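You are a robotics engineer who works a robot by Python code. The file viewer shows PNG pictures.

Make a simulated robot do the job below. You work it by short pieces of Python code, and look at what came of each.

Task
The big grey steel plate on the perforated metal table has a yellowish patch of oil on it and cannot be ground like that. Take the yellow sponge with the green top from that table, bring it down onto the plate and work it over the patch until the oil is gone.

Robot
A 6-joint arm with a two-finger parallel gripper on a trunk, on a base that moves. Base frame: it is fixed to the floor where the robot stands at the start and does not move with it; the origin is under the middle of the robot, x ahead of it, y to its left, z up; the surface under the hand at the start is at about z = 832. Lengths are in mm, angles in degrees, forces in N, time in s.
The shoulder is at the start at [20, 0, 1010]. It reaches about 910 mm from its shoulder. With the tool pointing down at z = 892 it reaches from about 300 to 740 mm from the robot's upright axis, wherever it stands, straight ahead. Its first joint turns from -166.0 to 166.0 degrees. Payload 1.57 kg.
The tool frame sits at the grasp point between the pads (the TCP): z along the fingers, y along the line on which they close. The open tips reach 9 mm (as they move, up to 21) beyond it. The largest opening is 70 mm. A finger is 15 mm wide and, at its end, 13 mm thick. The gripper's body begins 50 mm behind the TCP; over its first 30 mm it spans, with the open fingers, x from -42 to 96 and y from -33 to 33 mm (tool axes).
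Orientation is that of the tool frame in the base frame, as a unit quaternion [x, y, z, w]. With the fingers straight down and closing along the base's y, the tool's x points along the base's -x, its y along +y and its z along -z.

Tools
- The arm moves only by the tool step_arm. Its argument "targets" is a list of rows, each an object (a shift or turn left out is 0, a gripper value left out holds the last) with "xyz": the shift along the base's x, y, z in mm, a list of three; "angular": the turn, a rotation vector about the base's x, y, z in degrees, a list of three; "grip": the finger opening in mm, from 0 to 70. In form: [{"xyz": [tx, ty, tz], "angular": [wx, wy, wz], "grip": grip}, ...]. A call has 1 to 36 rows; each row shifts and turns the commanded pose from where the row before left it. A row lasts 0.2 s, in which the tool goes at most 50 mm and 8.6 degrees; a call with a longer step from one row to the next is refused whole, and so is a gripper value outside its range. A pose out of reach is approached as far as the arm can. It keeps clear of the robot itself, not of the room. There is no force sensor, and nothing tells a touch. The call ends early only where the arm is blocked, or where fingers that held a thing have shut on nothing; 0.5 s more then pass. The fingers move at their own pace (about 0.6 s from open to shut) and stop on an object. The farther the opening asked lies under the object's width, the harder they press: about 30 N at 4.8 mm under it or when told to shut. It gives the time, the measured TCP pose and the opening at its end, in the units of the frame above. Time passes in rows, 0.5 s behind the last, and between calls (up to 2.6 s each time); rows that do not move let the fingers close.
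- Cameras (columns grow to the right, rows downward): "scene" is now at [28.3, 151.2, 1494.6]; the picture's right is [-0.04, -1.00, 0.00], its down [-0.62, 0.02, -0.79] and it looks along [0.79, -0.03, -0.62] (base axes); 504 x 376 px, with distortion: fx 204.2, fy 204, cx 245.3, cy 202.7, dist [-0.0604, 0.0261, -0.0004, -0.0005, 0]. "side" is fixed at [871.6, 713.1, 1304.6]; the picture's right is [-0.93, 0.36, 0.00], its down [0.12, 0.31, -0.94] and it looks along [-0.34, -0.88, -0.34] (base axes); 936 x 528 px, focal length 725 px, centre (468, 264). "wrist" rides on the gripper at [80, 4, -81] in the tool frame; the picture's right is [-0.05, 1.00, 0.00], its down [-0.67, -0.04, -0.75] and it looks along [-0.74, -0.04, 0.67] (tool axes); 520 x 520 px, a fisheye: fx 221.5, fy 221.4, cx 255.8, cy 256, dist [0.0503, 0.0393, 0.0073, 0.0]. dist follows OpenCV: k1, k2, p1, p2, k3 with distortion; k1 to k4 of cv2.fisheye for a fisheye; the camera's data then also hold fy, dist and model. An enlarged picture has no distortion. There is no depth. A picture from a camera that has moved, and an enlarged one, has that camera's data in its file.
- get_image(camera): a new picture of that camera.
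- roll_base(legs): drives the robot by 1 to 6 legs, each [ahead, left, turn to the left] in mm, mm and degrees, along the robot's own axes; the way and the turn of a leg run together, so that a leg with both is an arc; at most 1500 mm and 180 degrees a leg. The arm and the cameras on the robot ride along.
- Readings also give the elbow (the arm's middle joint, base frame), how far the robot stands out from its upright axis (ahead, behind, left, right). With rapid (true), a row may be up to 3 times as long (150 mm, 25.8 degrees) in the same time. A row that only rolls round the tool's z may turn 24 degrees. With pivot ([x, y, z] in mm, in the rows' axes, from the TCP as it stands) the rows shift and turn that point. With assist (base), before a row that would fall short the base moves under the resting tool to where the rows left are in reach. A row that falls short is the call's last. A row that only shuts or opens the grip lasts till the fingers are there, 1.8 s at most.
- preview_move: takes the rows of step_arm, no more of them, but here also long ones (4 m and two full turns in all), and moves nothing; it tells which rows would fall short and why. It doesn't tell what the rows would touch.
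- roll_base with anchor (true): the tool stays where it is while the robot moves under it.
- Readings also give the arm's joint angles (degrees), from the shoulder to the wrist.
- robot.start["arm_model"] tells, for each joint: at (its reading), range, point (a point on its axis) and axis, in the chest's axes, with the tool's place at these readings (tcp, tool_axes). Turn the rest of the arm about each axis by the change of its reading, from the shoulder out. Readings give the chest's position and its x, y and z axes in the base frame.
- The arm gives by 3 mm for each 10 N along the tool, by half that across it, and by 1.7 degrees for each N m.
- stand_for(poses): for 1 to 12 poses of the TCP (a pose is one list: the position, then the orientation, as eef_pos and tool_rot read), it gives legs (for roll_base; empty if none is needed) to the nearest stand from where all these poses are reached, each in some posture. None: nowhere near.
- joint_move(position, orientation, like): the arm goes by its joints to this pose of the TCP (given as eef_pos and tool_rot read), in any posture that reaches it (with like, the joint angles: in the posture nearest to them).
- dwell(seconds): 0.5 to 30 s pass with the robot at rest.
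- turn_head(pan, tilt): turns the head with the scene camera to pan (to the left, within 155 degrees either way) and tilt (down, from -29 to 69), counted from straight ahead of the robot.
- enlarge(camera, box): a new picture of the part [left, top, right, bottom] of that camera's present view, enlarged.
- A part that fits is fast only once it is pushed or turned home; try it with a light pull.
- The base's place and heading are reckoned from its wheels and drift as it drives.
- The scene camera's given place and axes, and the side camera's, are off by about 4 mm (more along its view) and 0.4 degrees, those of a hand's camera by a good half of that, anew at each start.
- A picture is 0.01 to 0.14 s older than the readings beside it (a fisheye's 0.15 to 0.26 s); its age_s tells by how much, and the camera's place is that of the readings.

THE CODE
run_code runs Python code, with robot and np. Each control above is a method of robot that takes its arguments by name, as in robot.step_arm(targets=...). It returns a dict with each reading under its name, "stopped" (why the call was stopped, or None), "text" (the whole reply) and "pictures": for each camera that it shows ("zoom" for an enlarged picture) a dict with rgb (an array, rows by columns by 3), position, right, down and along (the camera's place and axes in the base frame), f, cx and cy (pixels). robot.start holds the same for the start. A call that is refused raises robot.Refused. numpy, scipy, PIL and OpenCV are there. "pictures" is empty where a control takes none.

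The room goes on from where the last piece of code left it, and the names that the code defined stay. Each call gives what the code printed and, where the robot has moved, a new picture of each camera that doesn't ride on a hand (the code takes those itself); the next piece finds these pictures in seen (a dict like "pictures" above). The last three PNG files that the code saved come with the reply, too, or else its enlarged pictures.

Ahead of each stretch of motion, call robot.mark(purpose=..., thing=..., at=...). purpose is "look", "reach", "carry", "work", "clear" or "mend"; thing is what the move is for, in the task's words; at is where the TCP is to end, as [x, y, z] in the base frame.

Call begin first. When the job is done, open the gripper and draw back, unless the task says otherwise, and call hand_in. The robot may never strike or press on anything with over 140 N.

Request:
begin()

```text
The code runs in /workdir/runs/start0.
time_s: 0.0
eef_pos: [376.0, -92.5, 1109.2]
tool_rot: [-0.001, 1.0, 0.0, 0.0]
gripper_width: 69.8
joint angles: [14.5, -3.8, 0.0, 111.5, 0.0, 72.2, -14.6]
elbow: [31.2, -4.0, 1375.9]
robot x, y, heading: [-1.9, 1.2, -0.2]
stands out: [423.0, 325.0, 285.0, 285.0]
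chest position: [0.4, 0.2, 1008.4]
chest axes: [[1.0, 0.0, -0.0007], [0.0, 1.0, -0.0005], [0.0007, 0.0005, 1.0]]
head pan, tilt: [-2.1, 38.1]
at 0 s; pictures: scene, side
```

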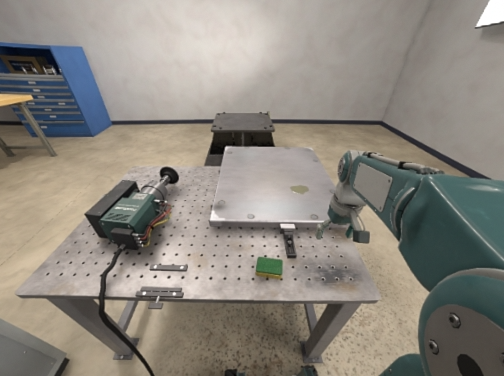

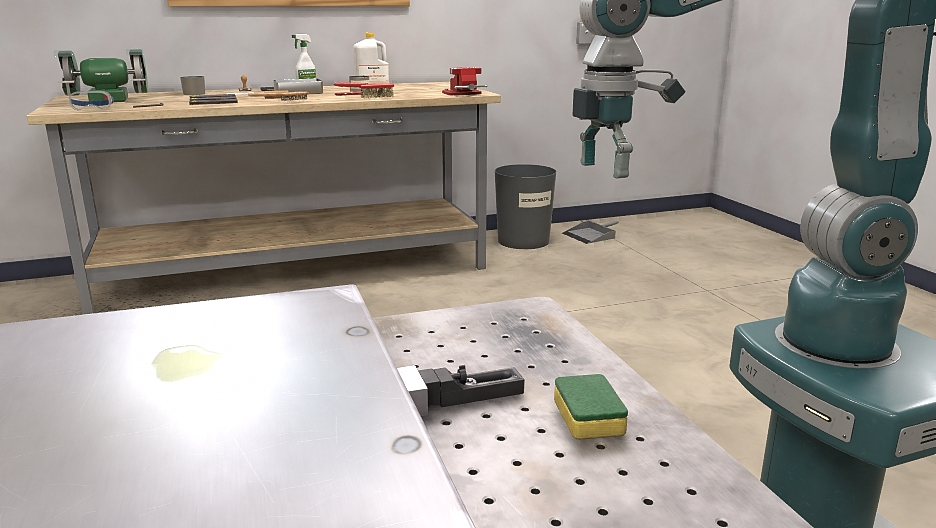

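```python
from PIL import Image
import cv2
print({k:v for k,v in robot.start.items() if k not in('pictures','text')})
for k,p in robot.start['pictures'].items():
    print(k,{a:b for a,b in p.items() if a!='rgb'})
def zoom(cam,box,name):
    r=robot.enlarge(camera=cam,box=box); p=r['pictures']['zoom']
    Image.fromarray(p['rgb']).save(name)
    print(name,p['rgb'].shape,{a:b for a,b in p.items() if a!='rgb'})
    return p
z1=zoom('side',[530,350,660,460],'z1.png')
z2=zoom('scene',[240,240,300,295],'z2.png')
z3=zoom('side',[125,320,255,410],'z3.png')
```

```text
{'stopped': None, 'time_s': 0.0, 'eef_pos': [376.0, -92.5, 1109.2], 'tool_rot': [-0.001, 1.0, 0.0, 0.0], 'gripper_width': 69.8, 'joint angles': [14.5, -3.8, 0.0, 111.5, 0.0, 72.2, -14.6], 'elbow': [31.2, -4.0, 1375.9], 'robot x, y, heading': [-1.9, 1.2, -0.2], 'stands out': [423.0, 325.0, 285.0, 285.0], 'chest position': [0.4, 0.2, 1008.4], 'chest axes': [[1.0, 0.0, -0.0007], [0.0, 1.0, -0.0005], [0.0007, 0.0005, 1.0]], 'head pan, tilt': [-2.1, 38.1], 'arm_model': {'at': [14.52, -3.75, 0.0, 111.47, -0.01, 72.21, -14.57], 'range': [[-164.0, 164.0], [-84.0, 118.0], [0.0, 0.0], [2.0, 147.0], [-164.0, 164.0], [-115.0, 115.0], [-172.0, 172.0]], 'point': [[19.4, -0.4, -166.4], [19.3, -0.5, 1.1], [12.3, 1.3, 109.5], [32.8, -4.2, 365.0], [149.6, -34.4, 366.4], [374.0, -92.5, 292.5], [374.2, -92.5, 222.5]], 'axis': [[0.0007, 0.0005, -1.0], [0.2507, 0.9681, 0.0006], [0.0, 0.0, 0.0], [0.2507, 0.9681, 0.0006], [0.9224, -0.2386, -0.3038], [0.2506, 0.9681, 0.0005], [0.0019, 0.0001, -1.0]], 'slides': [False, False, False, False, False, False, False], 'tcp': [374.4, -92.5, 101.4], 'tool_axes': [[-1.0, -0.001, -0.0019], [-0.001, 1.0, 0.0001], [0.0019, 0.0001, -1.0]]}}
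scene {'position': array([  28.3,  151.2, 1494.6]), 'right': array([-3.680e-02, -9.993e-01,  5.000e-04]), 'down': array([-0.6172,  0.0223, -0.7865]), 'along': array([ 0.7859, -0.0292, -0.6176]), 'f': 204.2, 'cx': 245.3, 'cy': 202.7, 'fy': 204.0, 'dist': array([-0.0604,  0.0261, -0.0004, -0.0005,  0.    ]), 'model': 'radial', 'age_s': 0.112}
wrist {'position': array([ 295.6,  -88.3, 1190.5]), 'right': array([ 5.280e-02,  9.986e-01, -5.000e-04]), 'down': array([ 0.6659, -0.0348,  0.7453]), 'along': array([ 0.7442, -0.0397, -0.6668]), 'f': 221.5, 'cx': 255.8, 'cy': 256.0, 'fy': 221.4, 'dist': array([0.0503, 0.0393, 0.0073, 0.    ]), 'model': 'fisheye', 'age_s': 0.214}
side {'position': array([ 871.6,  713.1, 1304.6]), 'right': array([-0.9343,  0.3565,  0.    ]), 'down': array([ 0.12  ,  0.3146, -0.9416]), 'along': array([-0.3357, -0.8797, -0.3368]), 'f': 725.3, 'cx': 468.0, 'cy': 264.0, 'age_s': 0.1}
z1.png (528, 936, 3) {'position': array([ 871.6,  713.1, 1304.6]), 'right': array([-0.9343,  0.3565,  0.    ]), 'down': array([ 0.12  ,  0.3146, -0.9416]), 'along': array([-0.3357, -0.8797, -0.3368]), 'f': 3481.6, 'cx': -141.6, 'cy': -412.8, 'age_s': 0.1}
z2.png (376, 504, 3) {'position': array([  28.3,  151.2, 1494.6]), 'right': array([-3.680e-02, -9.993e-01,  5.000e-04]), 'down': array([-0.6172,  0.0223, -0.7865]), 'along': array([ 0.7859, -0.0292, -0.6176]), 'f': 1360.5, 'cx': 84.5, 'cy': -249.5, 'age_s': 0.112}
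z3.png (528, 936, 3) {'position': array([ 871.6,  713.1, 1304.6]), 'right': array([-0.9343,  0.3565,  0.    ]), 'down': array([ 0.12  ,  0.3146, -0.9416]), 'along': array([-0.3357, -0.8797, -0.3368]), 'f': 4255.3, 'cx': 2098.9, 'cy': -328.5, 'age_s': 0.1}
at 0 s; pictures: z1.png, z2.png, z3.png
```

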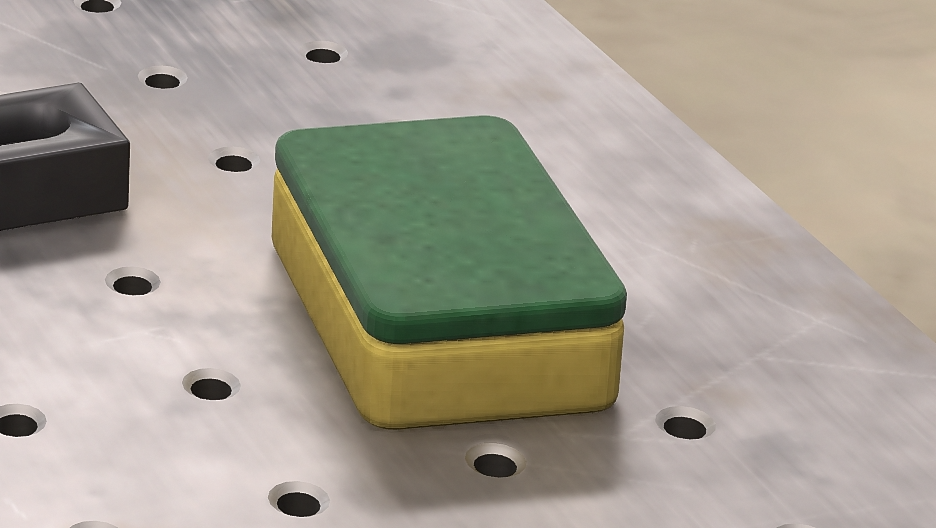

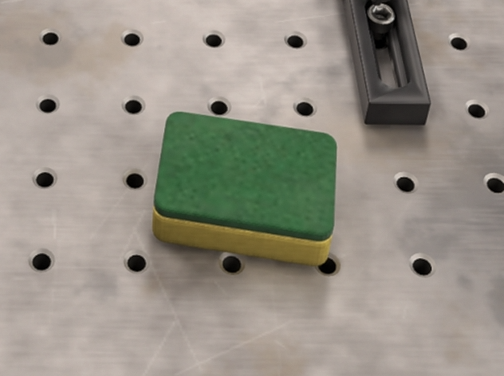

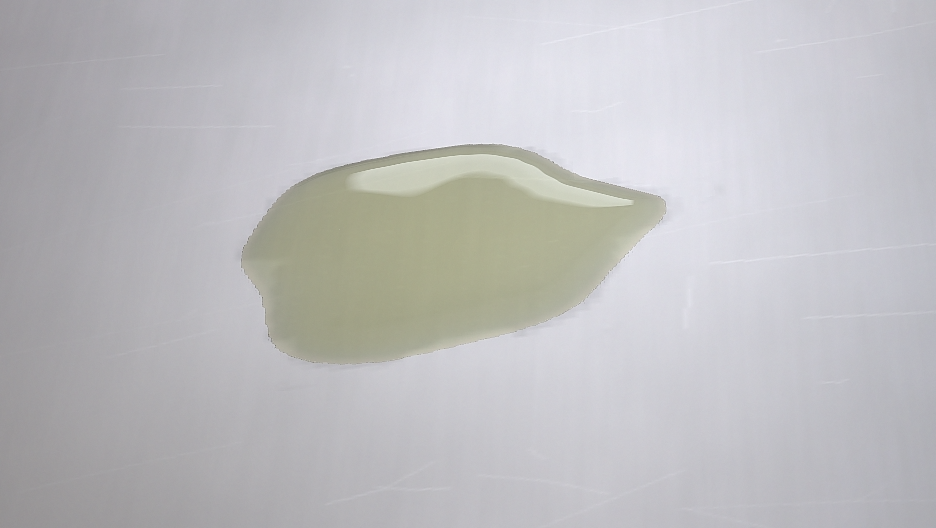

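```python
z4=zoom('scene',[265,165,345,235],'z4.png')
z5=zoom('side',[300,270,560,470],'z5.png')
z6=zoom('scene',[200,135,350,275],'z6.png')
Image.fromarray(z4['rgb']).resize((1008,752),Image.LANCZOS).save('z4.png')
Image.fromarray(z6['rgb']).resize((1008,752),Image.LANCZOS).save('z6.png')
```

```text
z4.png (376, 504, 3) {'position': array([  28.3,  151.2, 1494.6]), 'right': array([-3.680e-02, -9.993e-01,  5.000e-04]), 'down': array([-0.6172,  0.0223, -0.7865]), 'along': array([ 0.7859, -0.0292, -0.6176]), 'f': 1079.5, 'cx': -68.0, 'cy': 202.5, 'age_s': 0.112}
z5.png (528, 936, 3) {'position': array([ 871.6,  713.1, 1304.6]), 'right': array([-0.9343,  0.3565,  0.    ]), 'down': array([ 0.12  ,  0.3146, -0.9416]), 'along': array([-0.3357, -0.8797, -0.3368]), 'f': 1914.9, 'cx': 568.3, 'cy': -15.8, 'age_s': 0.1}
z6.png (376, 504, 3) {'position': array([  28.3,  151.2, 1494.6]), 'right': array([-3.680e-02, -9.993e-01,  5.000e-04]), 'down': array([-0.6172,  0.0223, -0.7865]), 'along': array([ 0.7859, -0.0292, -0.6176]), 'f': 537.1, 'cx': 171.3, 'cy': 181.8, 'age_s': 0.112}
at 0 s; pictures: z5.png, z4.png, z6.png
```

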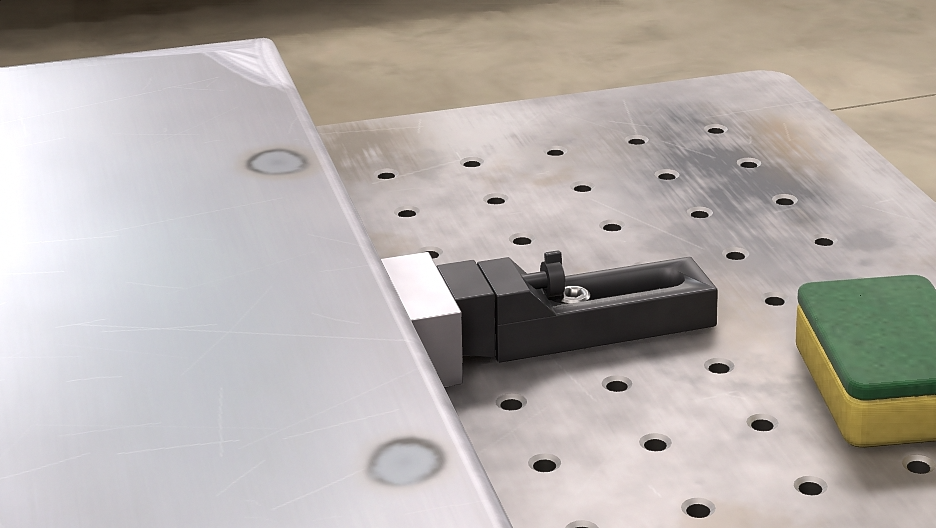

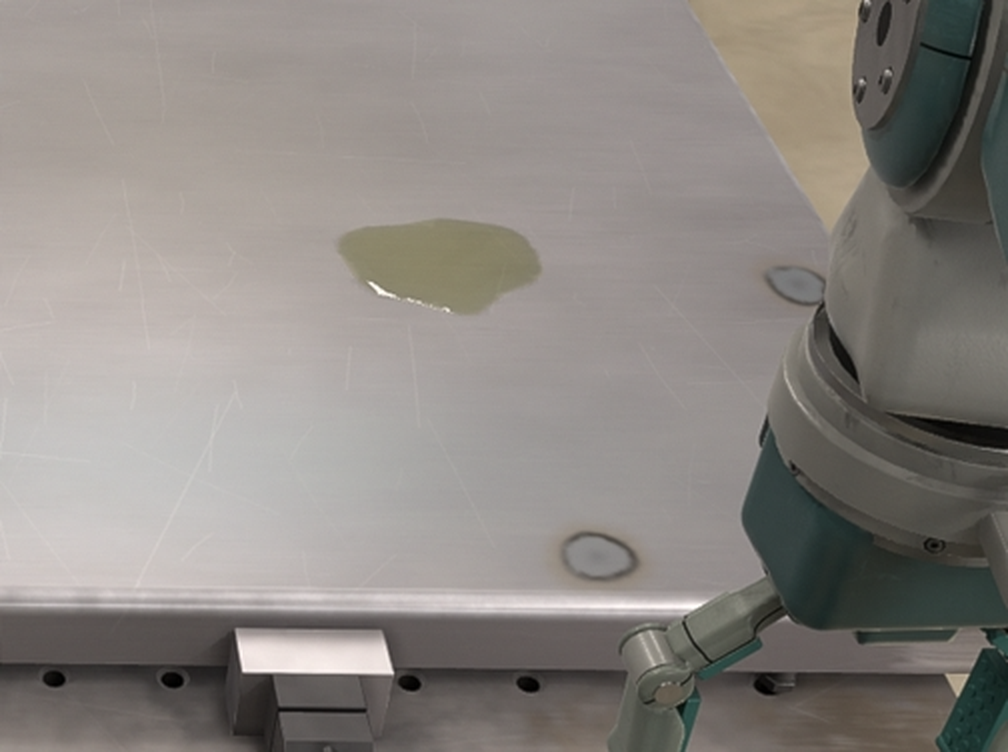

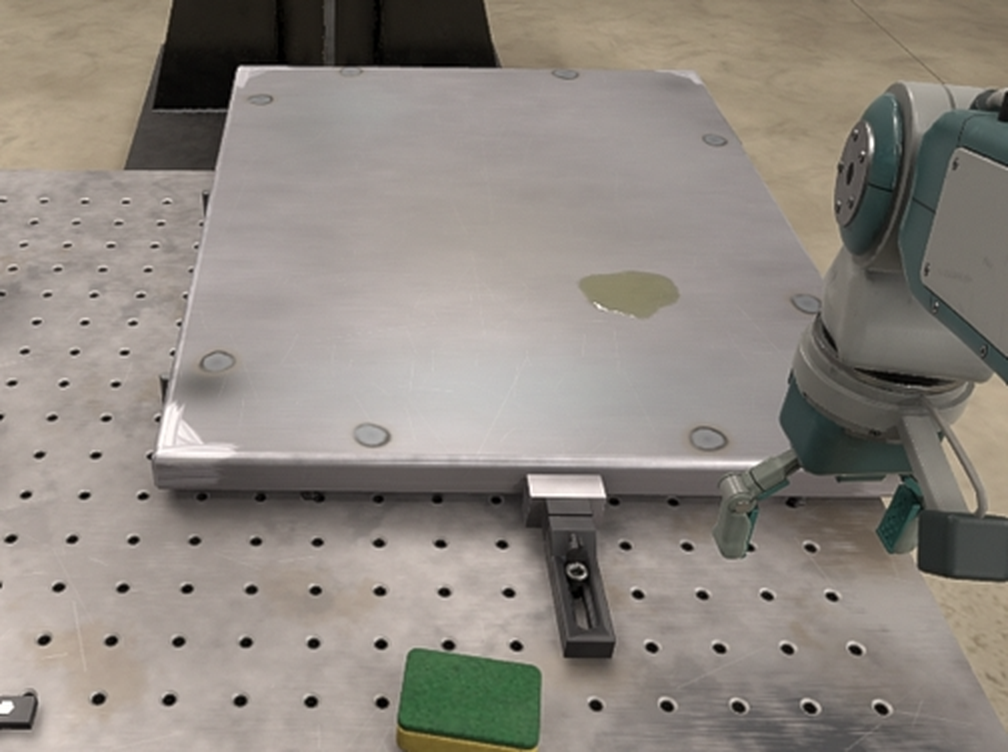

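```python
def ray(p,u,v):
    if 'model' in p and p.get('dist') is not None:
        K=np.array([[p['f'],0,p['cx']],[0,p.get('fy',p['f']),p['cy']],[0,0,1]])
        pt=np.array([[[u,v]]],float)
        if p['model']=='fisheye': x,y=cv2.fisheye.undistortPoints(pt,K,np.array(p['dist'],float))[0,0]
        else: x,y=cv2.undistortPoints(pt,K,np.array(p['dist'],float))[0,0]
    else:
        x=(u-p['cx'])/p['f']; y=(v-p['cy'])/p['f']
    d=np.array(p['along'])+x*np.array(p['right'])+y*np.array(p['down'])
    return np.array(p['position'],float),d/np.linalg.norm(d)
def tri(*rs):
    A=np.zeros((3,3));b=np.zeros(3)
    for o,d in rs:
        M=np.eye(3)-np.outer(d,d);A+=M;b+=M@o
    X=np.linalg.solve(A,b)
    return X.round(1),[round(float(np.linalg.norm(np.cross(X-o,d))),1) for o,d in rs]
def onz(p,u,v,z):
    o,d=ray(p,u,v); return o+d*(z-o[2])/d[2]
print('weldA',tri(ray(z4,599/2,556/2),ray(z5,276,161)))
print('weldB',tri(ray(z6,372/2,435/2),ray(z5,405,461)))
print('oil tip',tri(ray(z4,470/2,314/2),ray(z3,666,205)))
print('clamp end top L',tri(ray(z2,365,106),ray(z1,130,142)))
print('clamp end top R',tri(ray(z2,431,104),ray(z1,82,83)))
print('clamp end bot L',tri(ray(z2,364,124),ray(z1,128,209)))
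for n,uv in dict(a=(495,461),b=(685,424),c=(211,385),d=(132,282),e=(234,160),f=(323,53),g=(298,500)).items(): print('side hole',n,onz(z1,*uv,832).round(1))
for uv in [(134,180),(136,262),(231,264),(218,106),(304,108),(405,183),(422,266),(133,105),(45,179),(41,261),(476,109)]: print('scene hole',uv,onz(z2,*uv,832).round(1))
print('sponge top corners')
for a,b in [((168,110),(372,318)),((338,133),(272,131)),((333,234),(508,113)),((153,207),(634,295))]:
    print(tri(ray(z2,*a),ray(z1,*b)))
```

```text
weldA (array([ 691.2, -182.8,  884.7]), [0.5, 0.5])
weldB (array([705.4, 101.2, 884.6]), [0.2, 0.2])
oil tip (array([ 865.9, -173.4,  884.4]), [0.3, 0.3])
clamp end top L (array([510.4, -28.5, 853.2]), [1.2, 1.2])
clamp end top R (array([508.8, -65.4, 853.4]), [0.3, 0.3])
clamp end bot L (array([511. , -29.7, 833.6]), [0.3, 0.3])
side hole a [478.7 106.6 832. ]
side hole b [427.9 109.3 832. ]
side hole c [527.1  53.2 832. ]
side hole d [524.7   2.5 832. ]
side hole e [471.  -45.7 832. ]
side hole f [417.8 -93.7 832. ]
side hole g [529.7 104.  832. ]
scene hole (134, 180) [479.6 106.4 832. ]
scene hole (136, 262) [429.1 108.7 832. ]
scene hole (231, 264) [426.1  58.2 832. ]
scene hole (218, 106) [528.2  53.4 832. ]
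scene hole (304, 108) [525.    2.8 832. ]
scene hole (405, 183) [472.1 -45.5 832. ]
scene hole (422, 266) [421.2 -43.2 832. ]
scene hole (133, 105) [530.8 103.7 832. ]
scene hole (45, 179) [482.  156.4 832. ]
scene hole (41, 261) [431.6 159.3 832. ]
scene hole (476, 109) [520.5 -98.6 832. ]
sponge top corners
(array([502.3,  86.4, 864.4]), [0.2, 0.2])
(array([482.4,  -5.2, 864.5]), [0.9, 0.9])
(array([420.3,   9. , 865.1]), [1.1, 1.1])
(array([439.7, 100.2, 865.4]), [0.5, 0.5])
at 0 s; pictures: none, as the robot has not moved
```

```python
oil_px=[(666,205),(620,187),(570,172),(520,147),(480,144),(400,154),(310,177),(270,205),(241,258),(262,300),(268,342),(300,360),(370,362),(450,346),(530,326),(590,297),(630,250)]
oil=np.array([onz(z3,u,v,884.6) for u,v in oil_px]); print(oil.round(0)[:,:2].tolist()); print(oil.min(0),oil.max(0))
S=robot.start['pictures']['scene']; D=robot.start['pictures']['side']
for n,uv in dict(tFL=(16,294),tFR=(380,300),tBL=(132,166)).items(): print(n,onz(S,*uv,832).round(0))
for n,uv in dict(tFR=(548,297),tF=(790,510),tR=(380,317)).items(): print(n,onz(D,*uv,832).round(0))
for n,uv in dict(pFR=(356,285),pF=(470,520),pR=(0,323)).items(): print(n,onz(D,*uv,884.6).round(0))
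for n,uv in dict(pFL=(155,455),pBL=(238,67),pBR=(697,72)).items(): print(n,onz(z6,uv[0]/2,uv[1]/2,884.6).round(0))
for n,uv in dict(legR=(312,358),legL=(125,355),baseFL=(228,371),baseFR=(315,368)).items(): print(n,onz(S,*uv,0).round(0))
print(robot.stand_for(poses=[[950,-170,905,0,1,0,0],[860,-170,905,0,1,0,0],[950,-230,905,0,1,0,0]]))
Image.fromarray(S['rgb']).resize((1512,1128),Image.LANCZOS).save('s.png')
Image.fromarray(robot.start['pictures']['wrist']['rgb']).resize((1040,1040),Image.LANCZOS).save('w.png')
z7=zoom('side',[636,250,936,528],'z7.png')
```

```text
[[866.0, -174.0], [875.0, -186.0], [885.0, -198.0], [895.0, -215.0], [903.0, -220.0], [920.0, -221.0], [938.0, -216.0], [946.0, -204.0], [952.0, -180.0], [947.0, -158.0], [945.0, -138.0], [939.0, -128.0], [926.0, -122.0], [911.0, -123.0], [895.0, -126.0], [883.0, -135.0], [874.0, -154.0]]
[ 866.01764354 -220.85430154  884.6       ] [ 951.50141397 -122.01918095  884.6       ]
tFL [395. 919. 832.]
tFR [ 330. -310.  832.]
tBL [1314.  893.  832.]
tFR [ 332. -315.  832.]
tF [360. 270. 832.]
tR [ 623. -336.  832.]
pFR [ 655. -355.  885.]
pF [686. 231. 885.]
pR [1153. -388.  885.]
pFL [687. 282. 885.]
pBL [1490.  246.  885.]
pBR [1450. -400.  885.]
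legR [ 377. -271.    0.]
legL [432. 879.   0.]
baseFL [334. 240.   0.]
baseFR [ 327. -275.    0.]
{'stopped': None, 'text': 'legs: [[600.0, -600.0, 0.0]]', 'legs': [[600.0, -600.0, 0.0]], 'pictures': {}}
z7.png (528, 936, 3) {'position': array([ 871.6,  713.1, 1304.6]), 'right': array([-0.9343,  0.3565,  0.    ]), 'down': array([ 0.12  ,  0.3146, -0.9416]), 'along': array([-0.3357, -0.8797, -0.3368]), 'f': 1377.6, 'cx': 47.1, 'cy': 26.6, 'age_s': 0.1}
at 0 s; pictures: scene, side, s.png, w.png, z7.png
```

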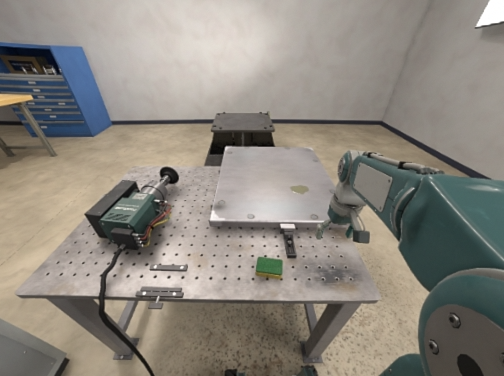

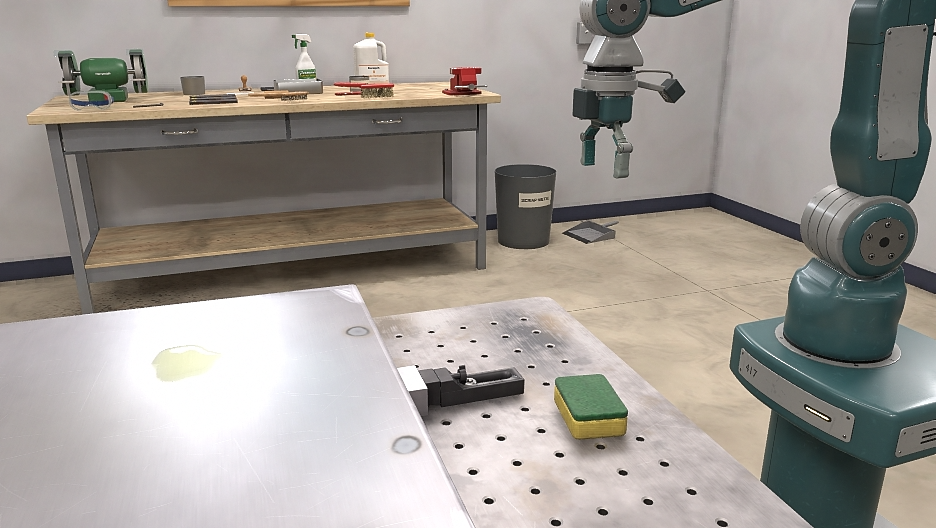

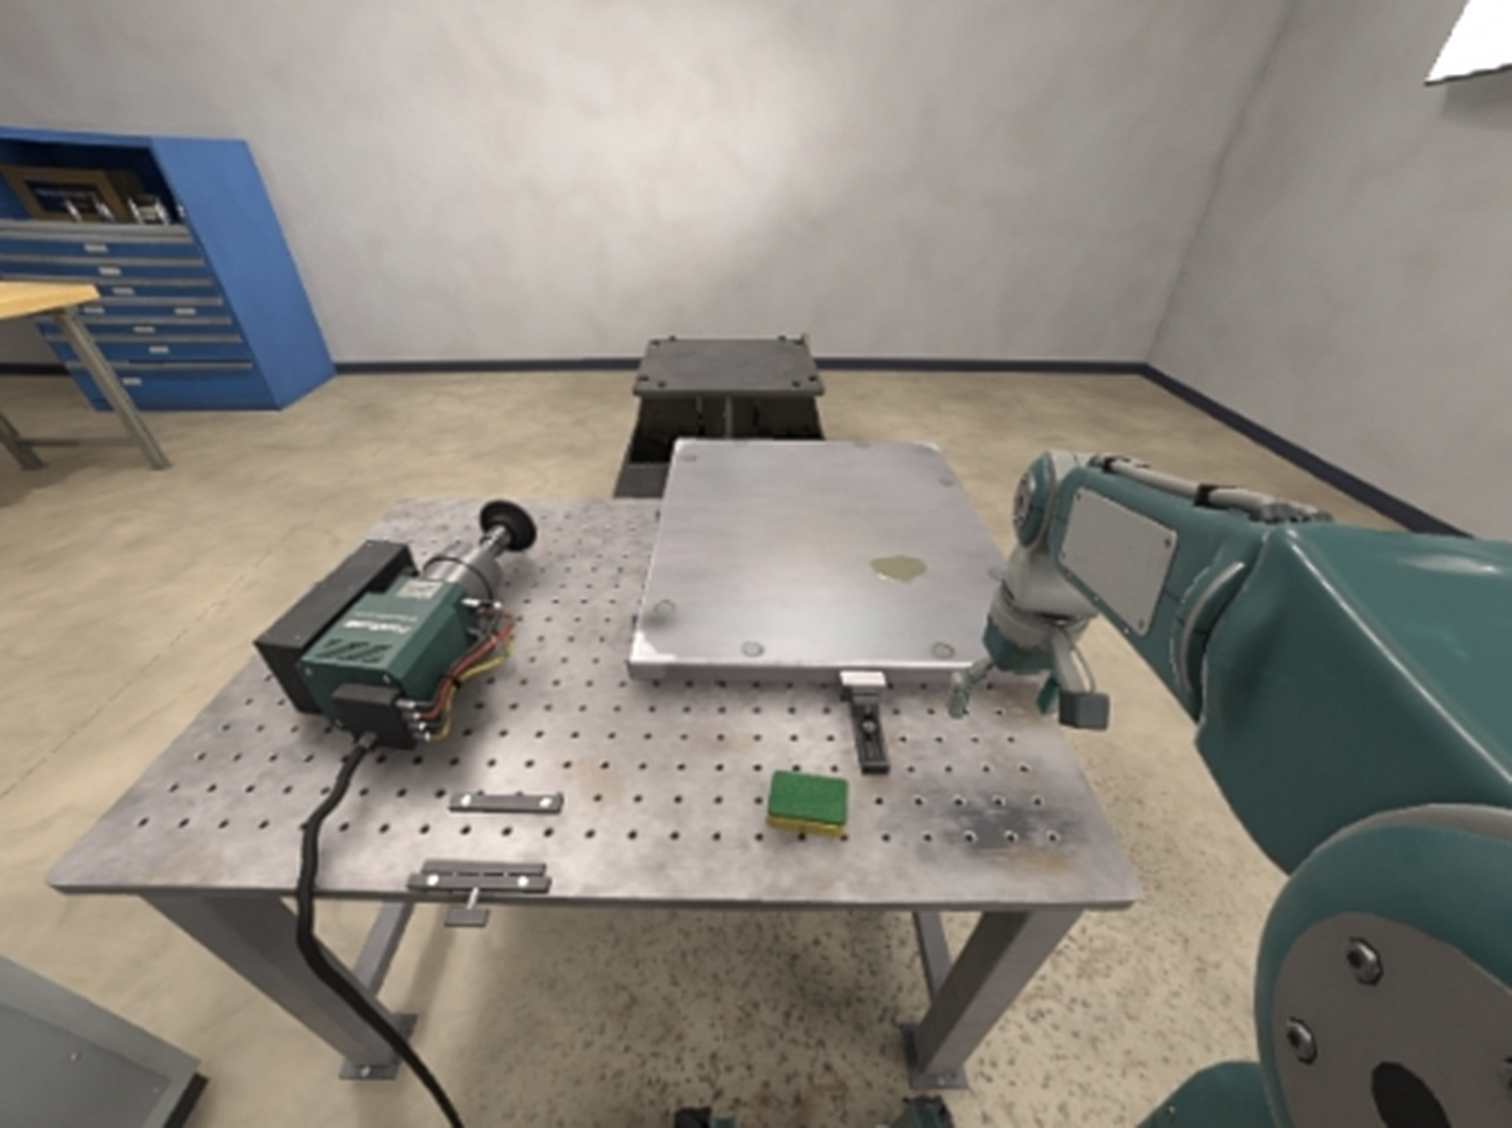

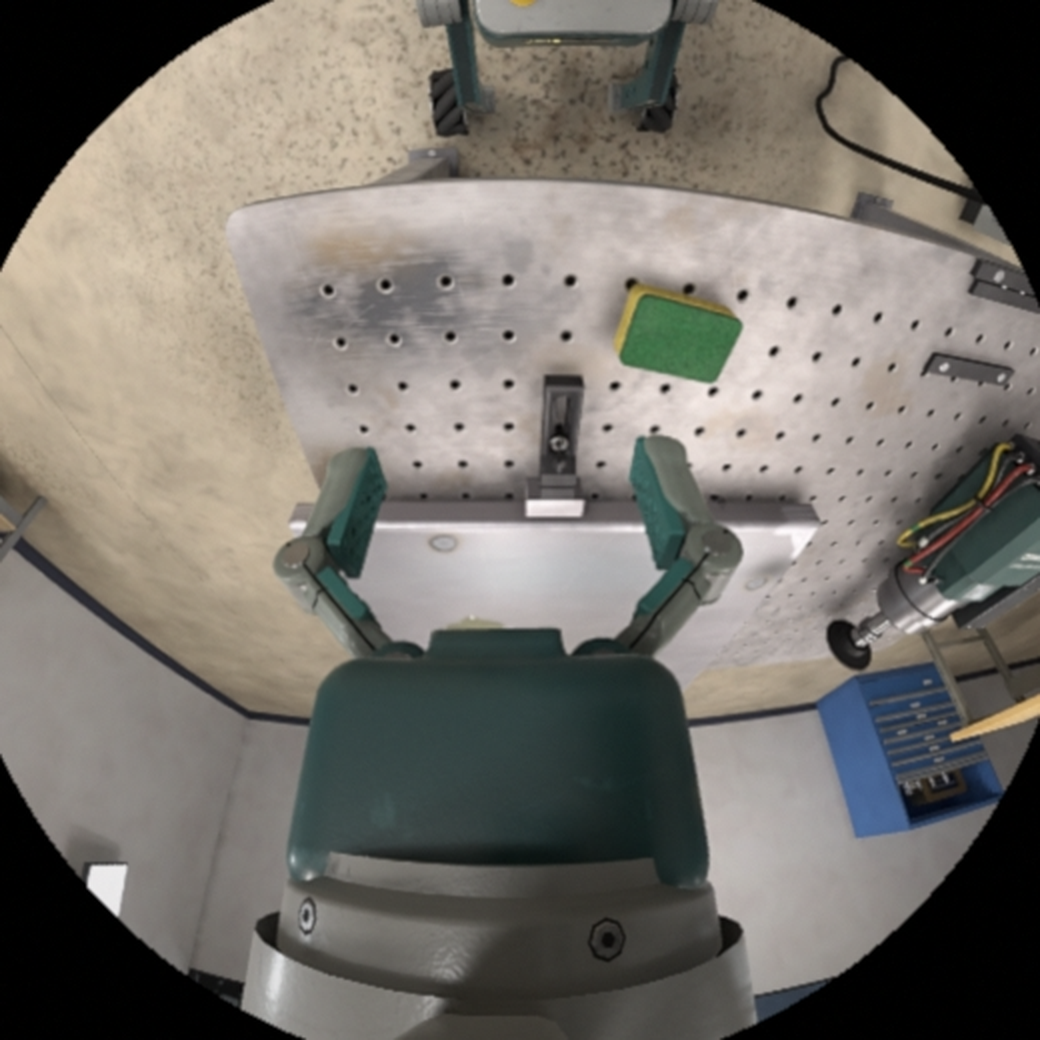

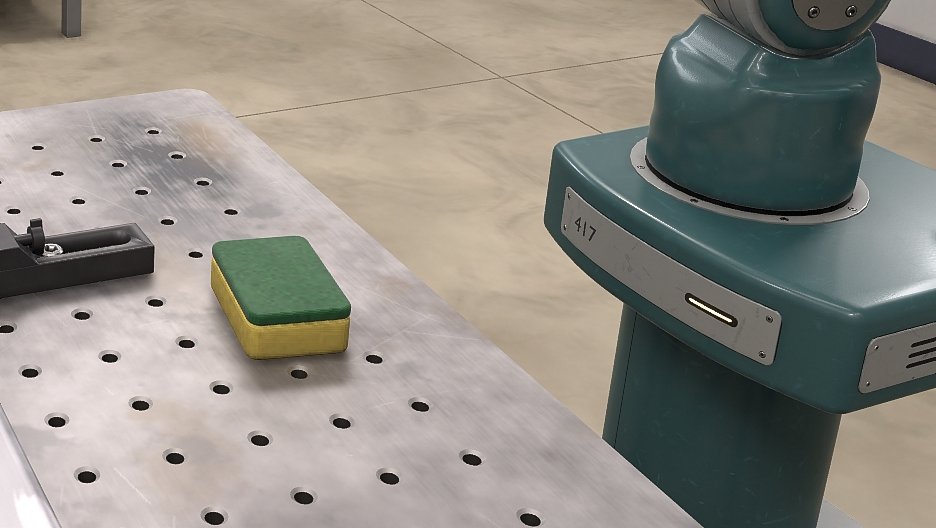

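```python
from scipy.spatial.transform import Rotation as Rot
W=robot.start['pictures']['wrist']
print('sponge by wrist',[onz(W,u/2,v/2,865).round(1) for u,v in [(645,290),(745,318),(716,385),(616,361)]])
print('weldA by wrist',onz(W,443/2,542/2,884.6))
for uv in [(910,1087),(968,1087),(905,1027),(945,1027)]: print('foot',onz(S,uv[0]/3,uv[1]/3,0).round(0))
for uv in [(410,151),(458,149)]: print('foot w',onz(W,uv[0]/2,uv[1]/2,0).round(0))
for uv in [(862,315),(555,145),(680,250)]: print('chest',onz(z7,*uv,842).round(0))
R0=Rot.from_quat([0,1,0,0]); qg=(Rot.from_euler('z',77.9,degrees=True)*R0).as_quat().tolist()
print(robot.stand_for(poses=[[960,-120,905]+qg,[860,-120,905]+qg,[960,-230,905]+qg,[461,48,853]+qg])['text'])
p0=np.array(robot.start['eef_pos'])
for tgt in [(-79,698,853),(0,700,853),(-40,700,853),(60,700,853),(420,530,905),(300,420,905)]:
    mid=np.array([400,400,1000.])
    r=robot.preview_move(targets=[{'xyz':(mid-p0).tolist(),'angular':[0,0,77.9]},{'xyz':(np.array(tgt)-mid).tolist()}])
    print(tgt,r['text'])
```

```text
sponge by wrist [array([414.3,   5.6, 865. ]), array([433.9,  93. , 865. ]), array([499.3,  82.6, 865. ]), array([476.4, -11.7, 865. ])]
weldA by wrist [ 683.77093785 -186.6394526   884.6       ]
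foot [ 358. -212.    0.]
foot [ 352. -329.    0.]
foot [ 464. -228.    0.]
foot [ 459. -314.    0.]
foot w [ 348. -329.    0.]
foot w [ 356. -217.    0.]
chest [124. 191. 842.]
chest [130. -86. 842.]
chest [167.  85. 842.]
legs: None
(-79, 698, 853) would fall short: row 2 (row 2: the arm would meet the robot's body; short by 45.0 mm and 0.0 degrees; no clear posture reaches the last pose from here; it does with the base -71.0 mm ahead and 71.0 to the left; it does with the tool turned by [25.0, 16.0, 0.0] degrees about the base axes; with assist the robot looks for a place from which the rows are in reach)
(0, 700, 853) every row is in reach
(-40, 700, 853) every row is in reach
(60, 700, 853) every row is in reach
(420, 530, 905) every row is in reach
(300, 420, 905) every row is in reach
at 0 s; pictures: scene, side
```

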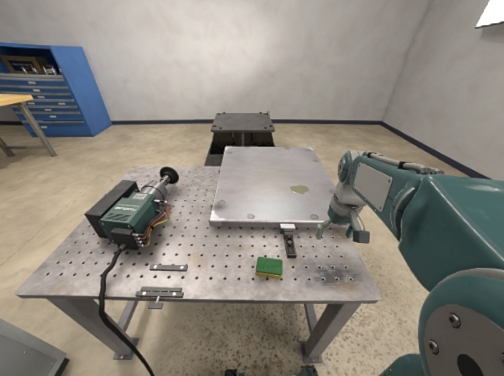

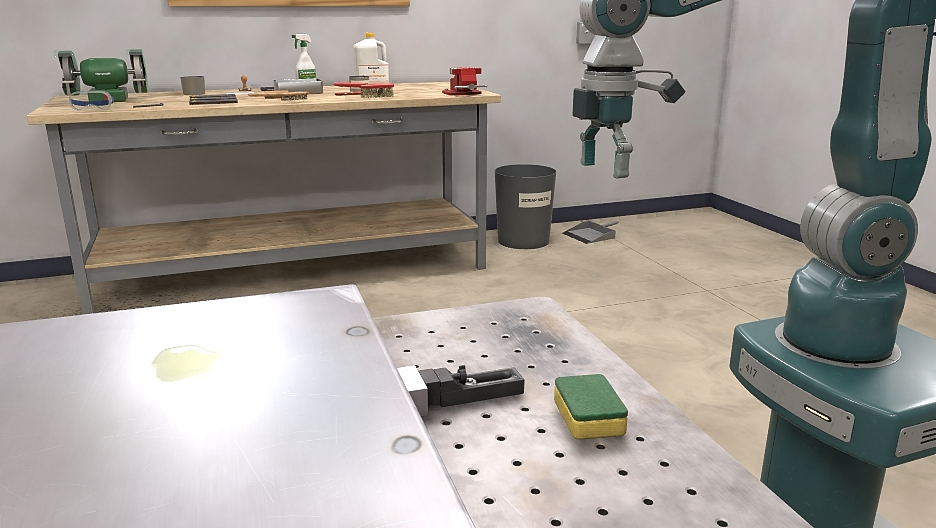

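```python
state={'p':np.array(robot.start['eef_pos'],float),'R':Rot.from_quat(robot.start['tool_rot'])}
def Ryaw(a): return Rot.from_euler('z',a,degrees=True)*R0
def show(r):
    print({k:r[k] for k in ('stopped','time_s','eef_pos','tool_rot','gripper_width','joint angles','robot x, y, heading') if k in r})
def bez(ctrl,t):
    c=[np.array(x,float) for x in ctrl]
    while len(c)>1: c=[(1-t)*a+t*b for a,b in zip(c[:-1],c[1:])]
    return c[0]
def curve(ctrl,n,Rt=None,ease=0.6,rot_end=1.0):
    ts=np.linspace(0,1,n+1); s=(1-ease)*ts+ease*(3*ts**2-2*ts**3)
    P=[bez([state['p']]+list(ctrl),t) for t in s]
    rv=np.zeros(3) if Rt is None else (Rt*state['R'].inv()).as_rotvec(degrees=True)
    sr=np.clip(s/rot_end,0,1)
    return [{'xyz':(P[i+1]-P[i]).tolist(),'angular':(rv*(sr[i+1]-sr[i])).tolist()} for i in range(n)]
def run(rows,**k):
    r=robot.step_arm(targets=rows,**k)
    for w in rows:
        state['p']=state['p']+np.array(w.get('xyz',[0,0,0]))
        state['R']=Rot.from_rotvec(w.get('angular',[0,0,0]),degrees=True)*state['R']
    show(r); print('cmd',state['p'].round(1)); return r
robot.mark(purpose='reach',thing='yellow sponge with the green top',at=[459,45,853])
r=run(curve([[455,38,1010],[459,45,900]],13,Ryaw(77.9)))
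robot_w=robot.get_image(camera='wrist')['pictures']['wrist']
Image.fromarray(robot_w['rgb']).resize((1040,1040),Image.LANCZOS).save('w.png')
zw=zoom('wrist',[130,130,390,330],'zw.png')
zs=zoom('side',[510,300,680,450],'zs.png')
```

```text
{'stopped': None, 'time_s': 3.6, 'eef_pos': [457.4, 45.4, 900.3], 'tool_rot': [-0.627, 0.779, 0.0, -0.001], 'gripper_width': 69.8, 'joint angles': [-5.9, 21.8, 0.0, 115.7, 0.1, 42.5, -71.8], 'robot x, y, heading': [-1.9, 1.2, -0.2]}
cmd [459.  45. 900.]
zw.png (520, 520, 3) {'position': array([434.7, -32.9, 981.9]), 'right': array([-0.9645,  0.2644,  0.002 ]), 'down': array([0.1779, 0.6436, 0.7444]), 'along': array([ 0.1955,  0.7183, -0.6677]), 'f': 365.2, 'cx': 249.7, 'cy': 316.5, 'age_s': 0.209}
zs.png (528, 936, 3) {'position': array([ 871.6,  713.1, 1304.6]), 'right': array([-0.9343,  0.3565,  0.    ]), 'down': array([ 0.12  ,  0.3146, -0.9416]), 'along': array([-0.3357, -0.8797, -0.3368]), 'f': 2553.2, 'cx': 21.0, 'cy': -126.7, 'age_s': 0.128}
at 4 s; pictures: scene, side, w.png, zw.png, zs.png
```

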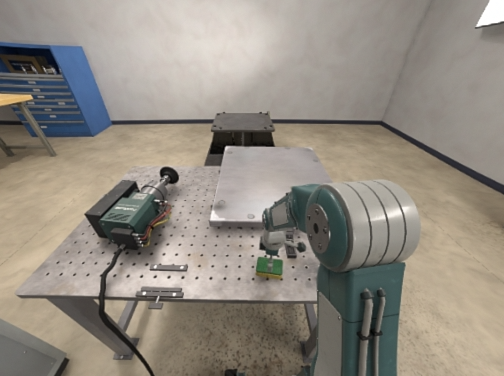

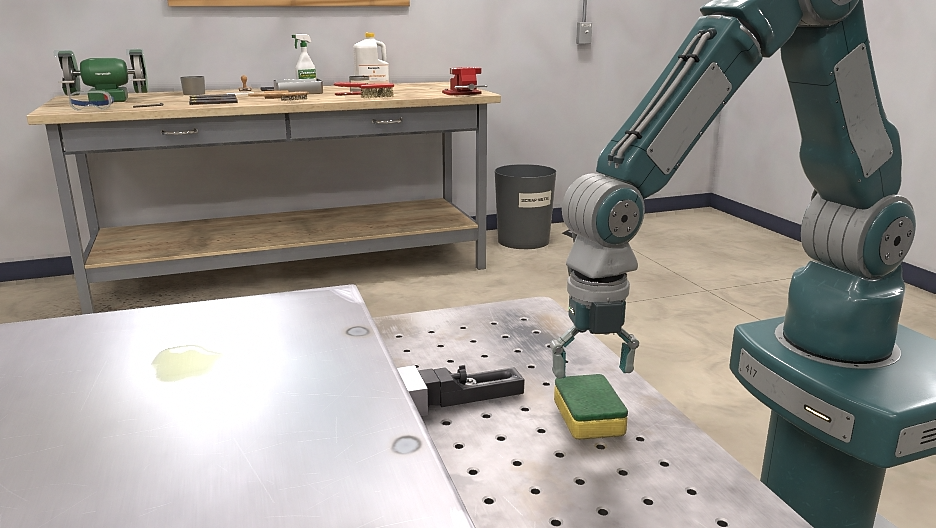

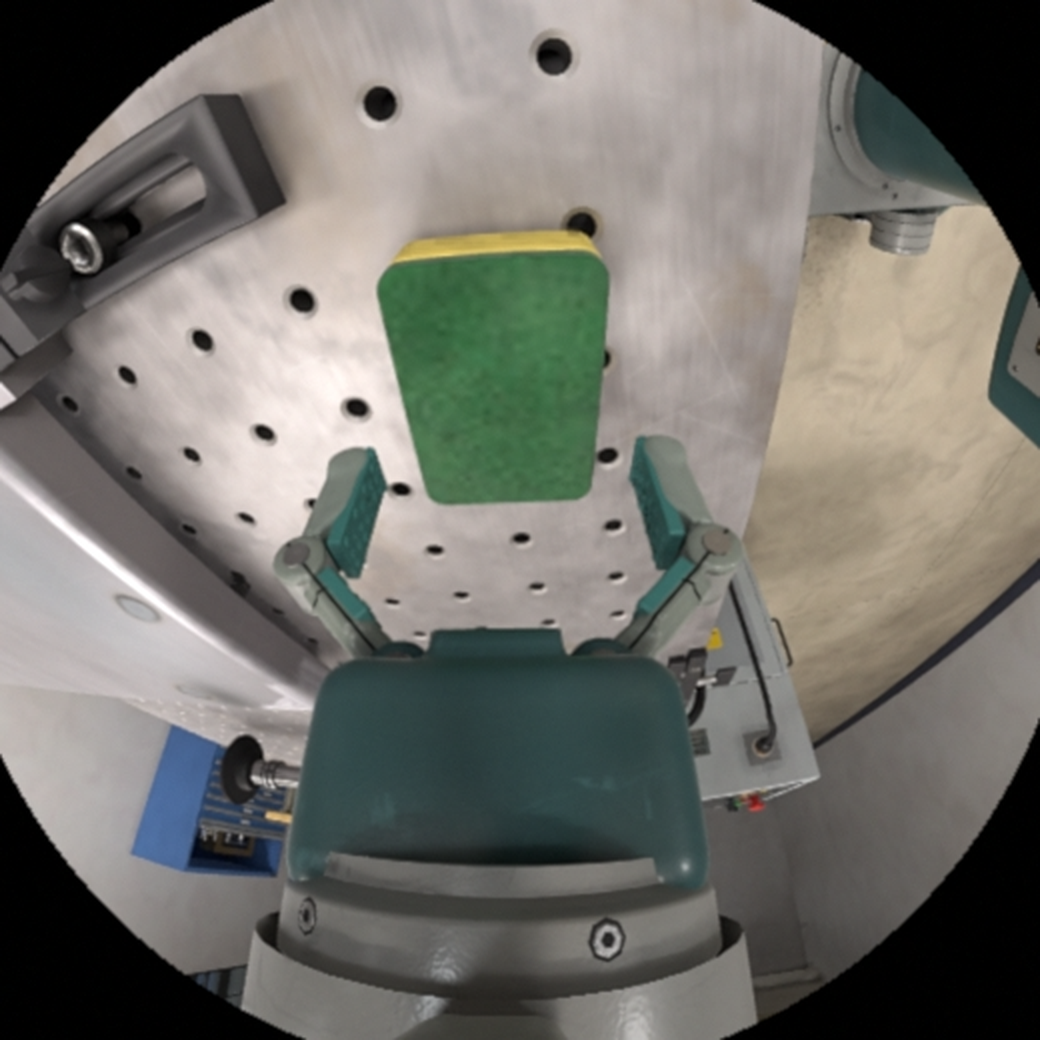

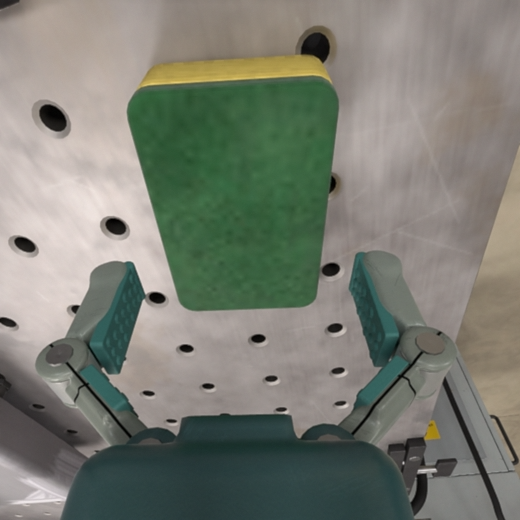

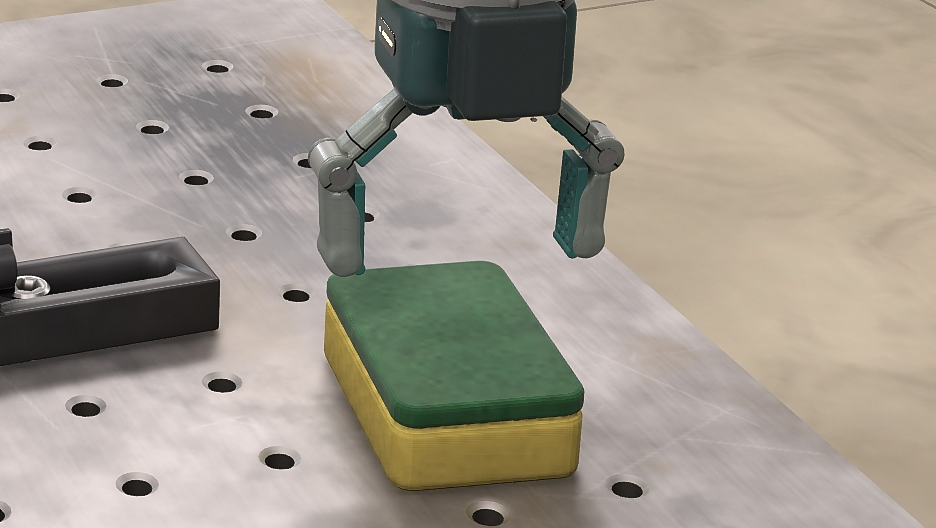

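```python
P=np.array(r['eef_pos']); Rm=Rot.from_quat(r['tool_rot'])
def tool(X): return Rm.inv().apply(X-P).round(1)
def proj(p,X):
    d=np.array(X)-p['position']; z=d@p['along']; return (round(p['cx']+p['f']*(d@p['right'])/z,1),round(p['cy']+p['f']*(d@p['down'])/z,1))
im=zw['rgb'].astype(int)
m=((im[...,1]>im[...,0]+15)&(im[...,1]>im[...,2]+15)).astype(np.uint8)
n,lab=cv2.connectedComponents(m); m=(lab==lab[190,240]).astype(np.uint8)
c=max(cv2.findContours(m,cv2.RETR_EXTERNAL,cv2.CHAIN_APPROX_NONE)[0],key=len)[:,0]
for z in (865,862,859):
    pts=np.array([tool(onz(zw,u,v,z))[:2] for u,v in c],np.float32); print(z,cv2.minAreaRect(pts))
print('pad tips',[tool(onz(zw,u,v,P[2]-9)) for u,v in [(133,262),(144,291),(356,253),(349,284)]])
print('side pads',[proj(zs,P+Rm.apply(t)) for t in [(-7.5,-35,9),(7.5,-35,9),(-7.5,35,9),(7.5,35,9)]])
for uv,uvs in [((51,118),(132,282)),((115,227),(211,385))]:
    print(tri(ray(zw,*uv),ray(z1,*uvs)),onz(zw,*uv,832))
```

```text
865 ((3.1000022888183594, -1.75), (92.80000305175781, 62.5), 0.0)
862 ((1.0499954223632812, -1.9500045776367188), (95.09998321533203, 64.09998321533203), -0.0)
859 ((-0.9391975402832031, -2.130481719970703), (97.47933959960938, 65.77827453613281), 0.17052005231380463)
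pad tips [array([  8.4, -35.4,   9. ]), array([ -4.4, -35.3,   8.9]), array([ 8.2, 34.9,  9.1]), array([-4.9, 34.7,  9. ])]
side pads [(np.float64(366.3), np.float64(273.1)), (np.float64(354.2), np.float64(251.9)), (np.float64(567.1), np.float64(258.0)), (np.float64(551.9), np.float64(237.3))]
(array([523. ,  -1. , 829.7]), [0.1, 0.1]) [521.78225909  -1.53141085 832.        ]
(array([525.4,  50. , 829.7]), [0.1, 0.1]) [524.13365053  48.6770629  832.        ]
at 4 s; pictures: none, as the robot has not moved
```

```python
robot.mark(purpose='reach',thing='yellow sponge with the green top',at=[459,43.5,854])
p=state['p']
rows=curve([p+[1.7,-1.8,-12],p+[1.7,-1.8,-28],p+[1.7,-1.8,-46]],5)
rows+=[{'xyz':[0,0,0]},{'grip':55}]
r=run(rows)
zw=zoom('wrist',[130,130,390,330],'zw.png')
zs=zoom('side',[510,300,680,450],'zs.png')
```

```text
{'stopped': None, 'time_s': 5.7, 'eef_pos': [459.4, 42.7, 855.9], 'tool_rot': [-0.627, 0.779, 0.0, -0.001], 'gripper_width': 54.8, 'joint angles': [-5.6, 27.1, 0.0, 116.7, -0.1, 36.2, -72.1], 'robot x, y, heading': [-1.9, 1.2, -0.2]}
cmd [460.7  43.2 854. ]
zw.png (520, 520, 3) {'position': array([437.8, -35. , 938.6]), 'right': array([-9.638e-01,  2.666e-01,  8.000e-04]), 'down': array([0.1791, 0.6454, 0.7426]), 'along': array([ 0.1976,  0.7159, -0.6697]), 'f': 365.2, 'cx': 249.7, 'cy': 316.5, 'age_s': 0.215}
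zs.png (528, 936, 3) {'position': array([ 871.6,  713.1, 1304.6]), 'right': array([-0.9343,  0.3565,  0.    ]), 'down': array([ 0.12  ,  0.3146, -0.9416]), 'along': array([-0.3357, -0.8797, -0.3368]), 'f': 2553.2, 'cx': 21.0, 'cy': -126.7, 'age_s': 0.102}
at 6 s; pictures: scene, side, zw.png, zs.png
```

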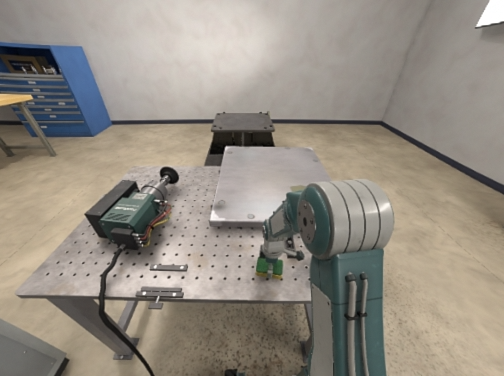

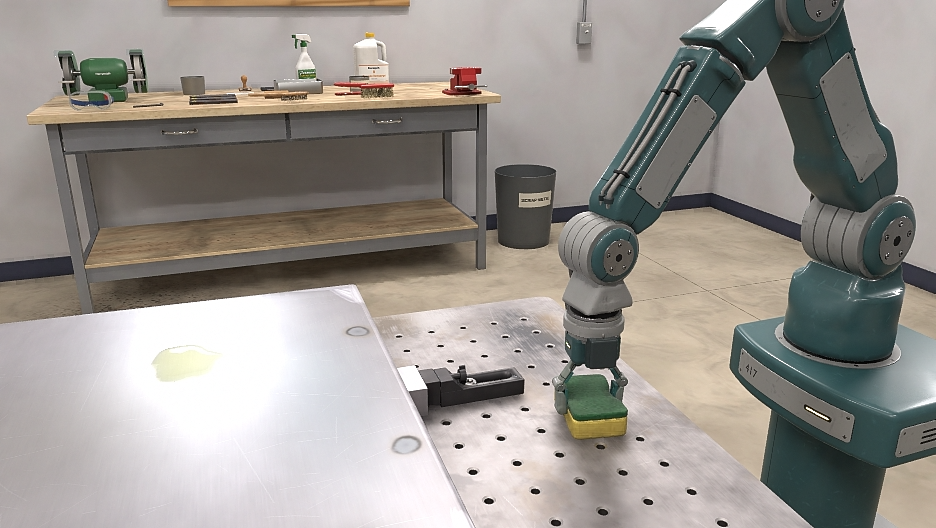

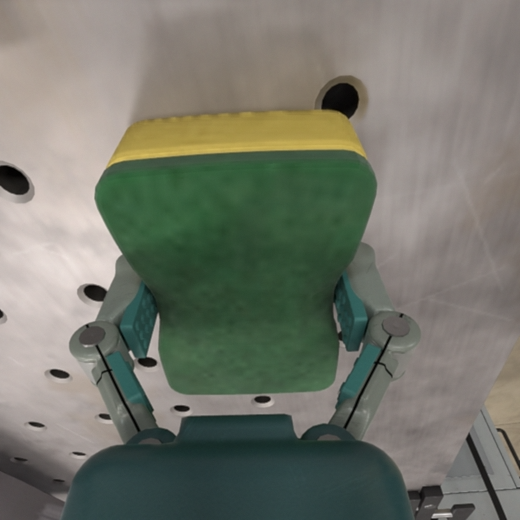

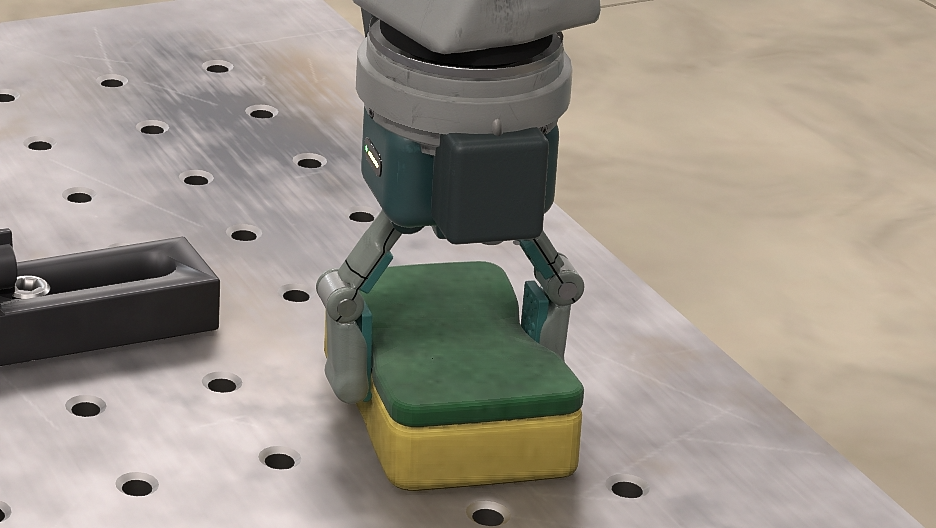

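```python
robot.mark(purpose='carry',thing='yellow sponge with the green top',at=[455,110,985])
rows=[{'xyz':[0,0,2],'grip':44},{'xyz':[0,0,1]},{'xyz':[0,0,1]}]
sp=state['p'].copy(); state['p']=sp+[0,0,4]
rows+=curve([[460.7,43.2,950],[455,110,985]],7); state['p']=sp
r=run(rows)
zw=zoom('wrist',[130,130,390,330],'zw.png')
zs=zoom('side',[530,200,720,370],'zs.png')
robot_w=robot.get_image(camera='wrist')['pictures']['wrist']
Image.fromarray(robot_w['rgb']).resize((1040,1040),Image.LANCZOS).save('w.png')
```

```text
{'stopped': None, 'time_s': 8.2, 'eef_pos': [455.1, 108.3, 986.2], 'tool_rot': [-0.627, 0.779, -0.001, -0.003], 'gripper_width': 42.5, 'joint angles': [-14.2, 15.1, 0.0, 109.4, -0.2, 55.7, -63.4], 'robot x, y, heading': [-1.9, 1.2, -0.2]}
cmd [455. 110. 985.]
zw.png (520, 520, 3) {'position': array([ 433. ,   31.7, 1066.8]), 'right': array([-0.9642,  0.2652,  0.0028]), 'down': array([0.18  , 0.6464, 0.7415]), 'along': array([ 0.1949,  0.7155, -0.671 ]), 'f': 365.2, 'cx': 249.7, 'cy': 316.5, 'age_s': 0.195}
zs.png (528, 936, 3) {'position': array([ 871.6,  713.1, 1304.6]), 'right': array([-0.9343,  0.3565,  0.    ]), 'down': array([ 0.12  ,  0.3146, -0.9416]), 'along': array([-0.3357, -0.8797, -0.3368]), 'f': 2252.8, 'cx': -19.6, 'cy': 198.8, 'age_s': 0.115}
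at 8 s; pictures: scene, side, zw.png, zs.png, w.png
```

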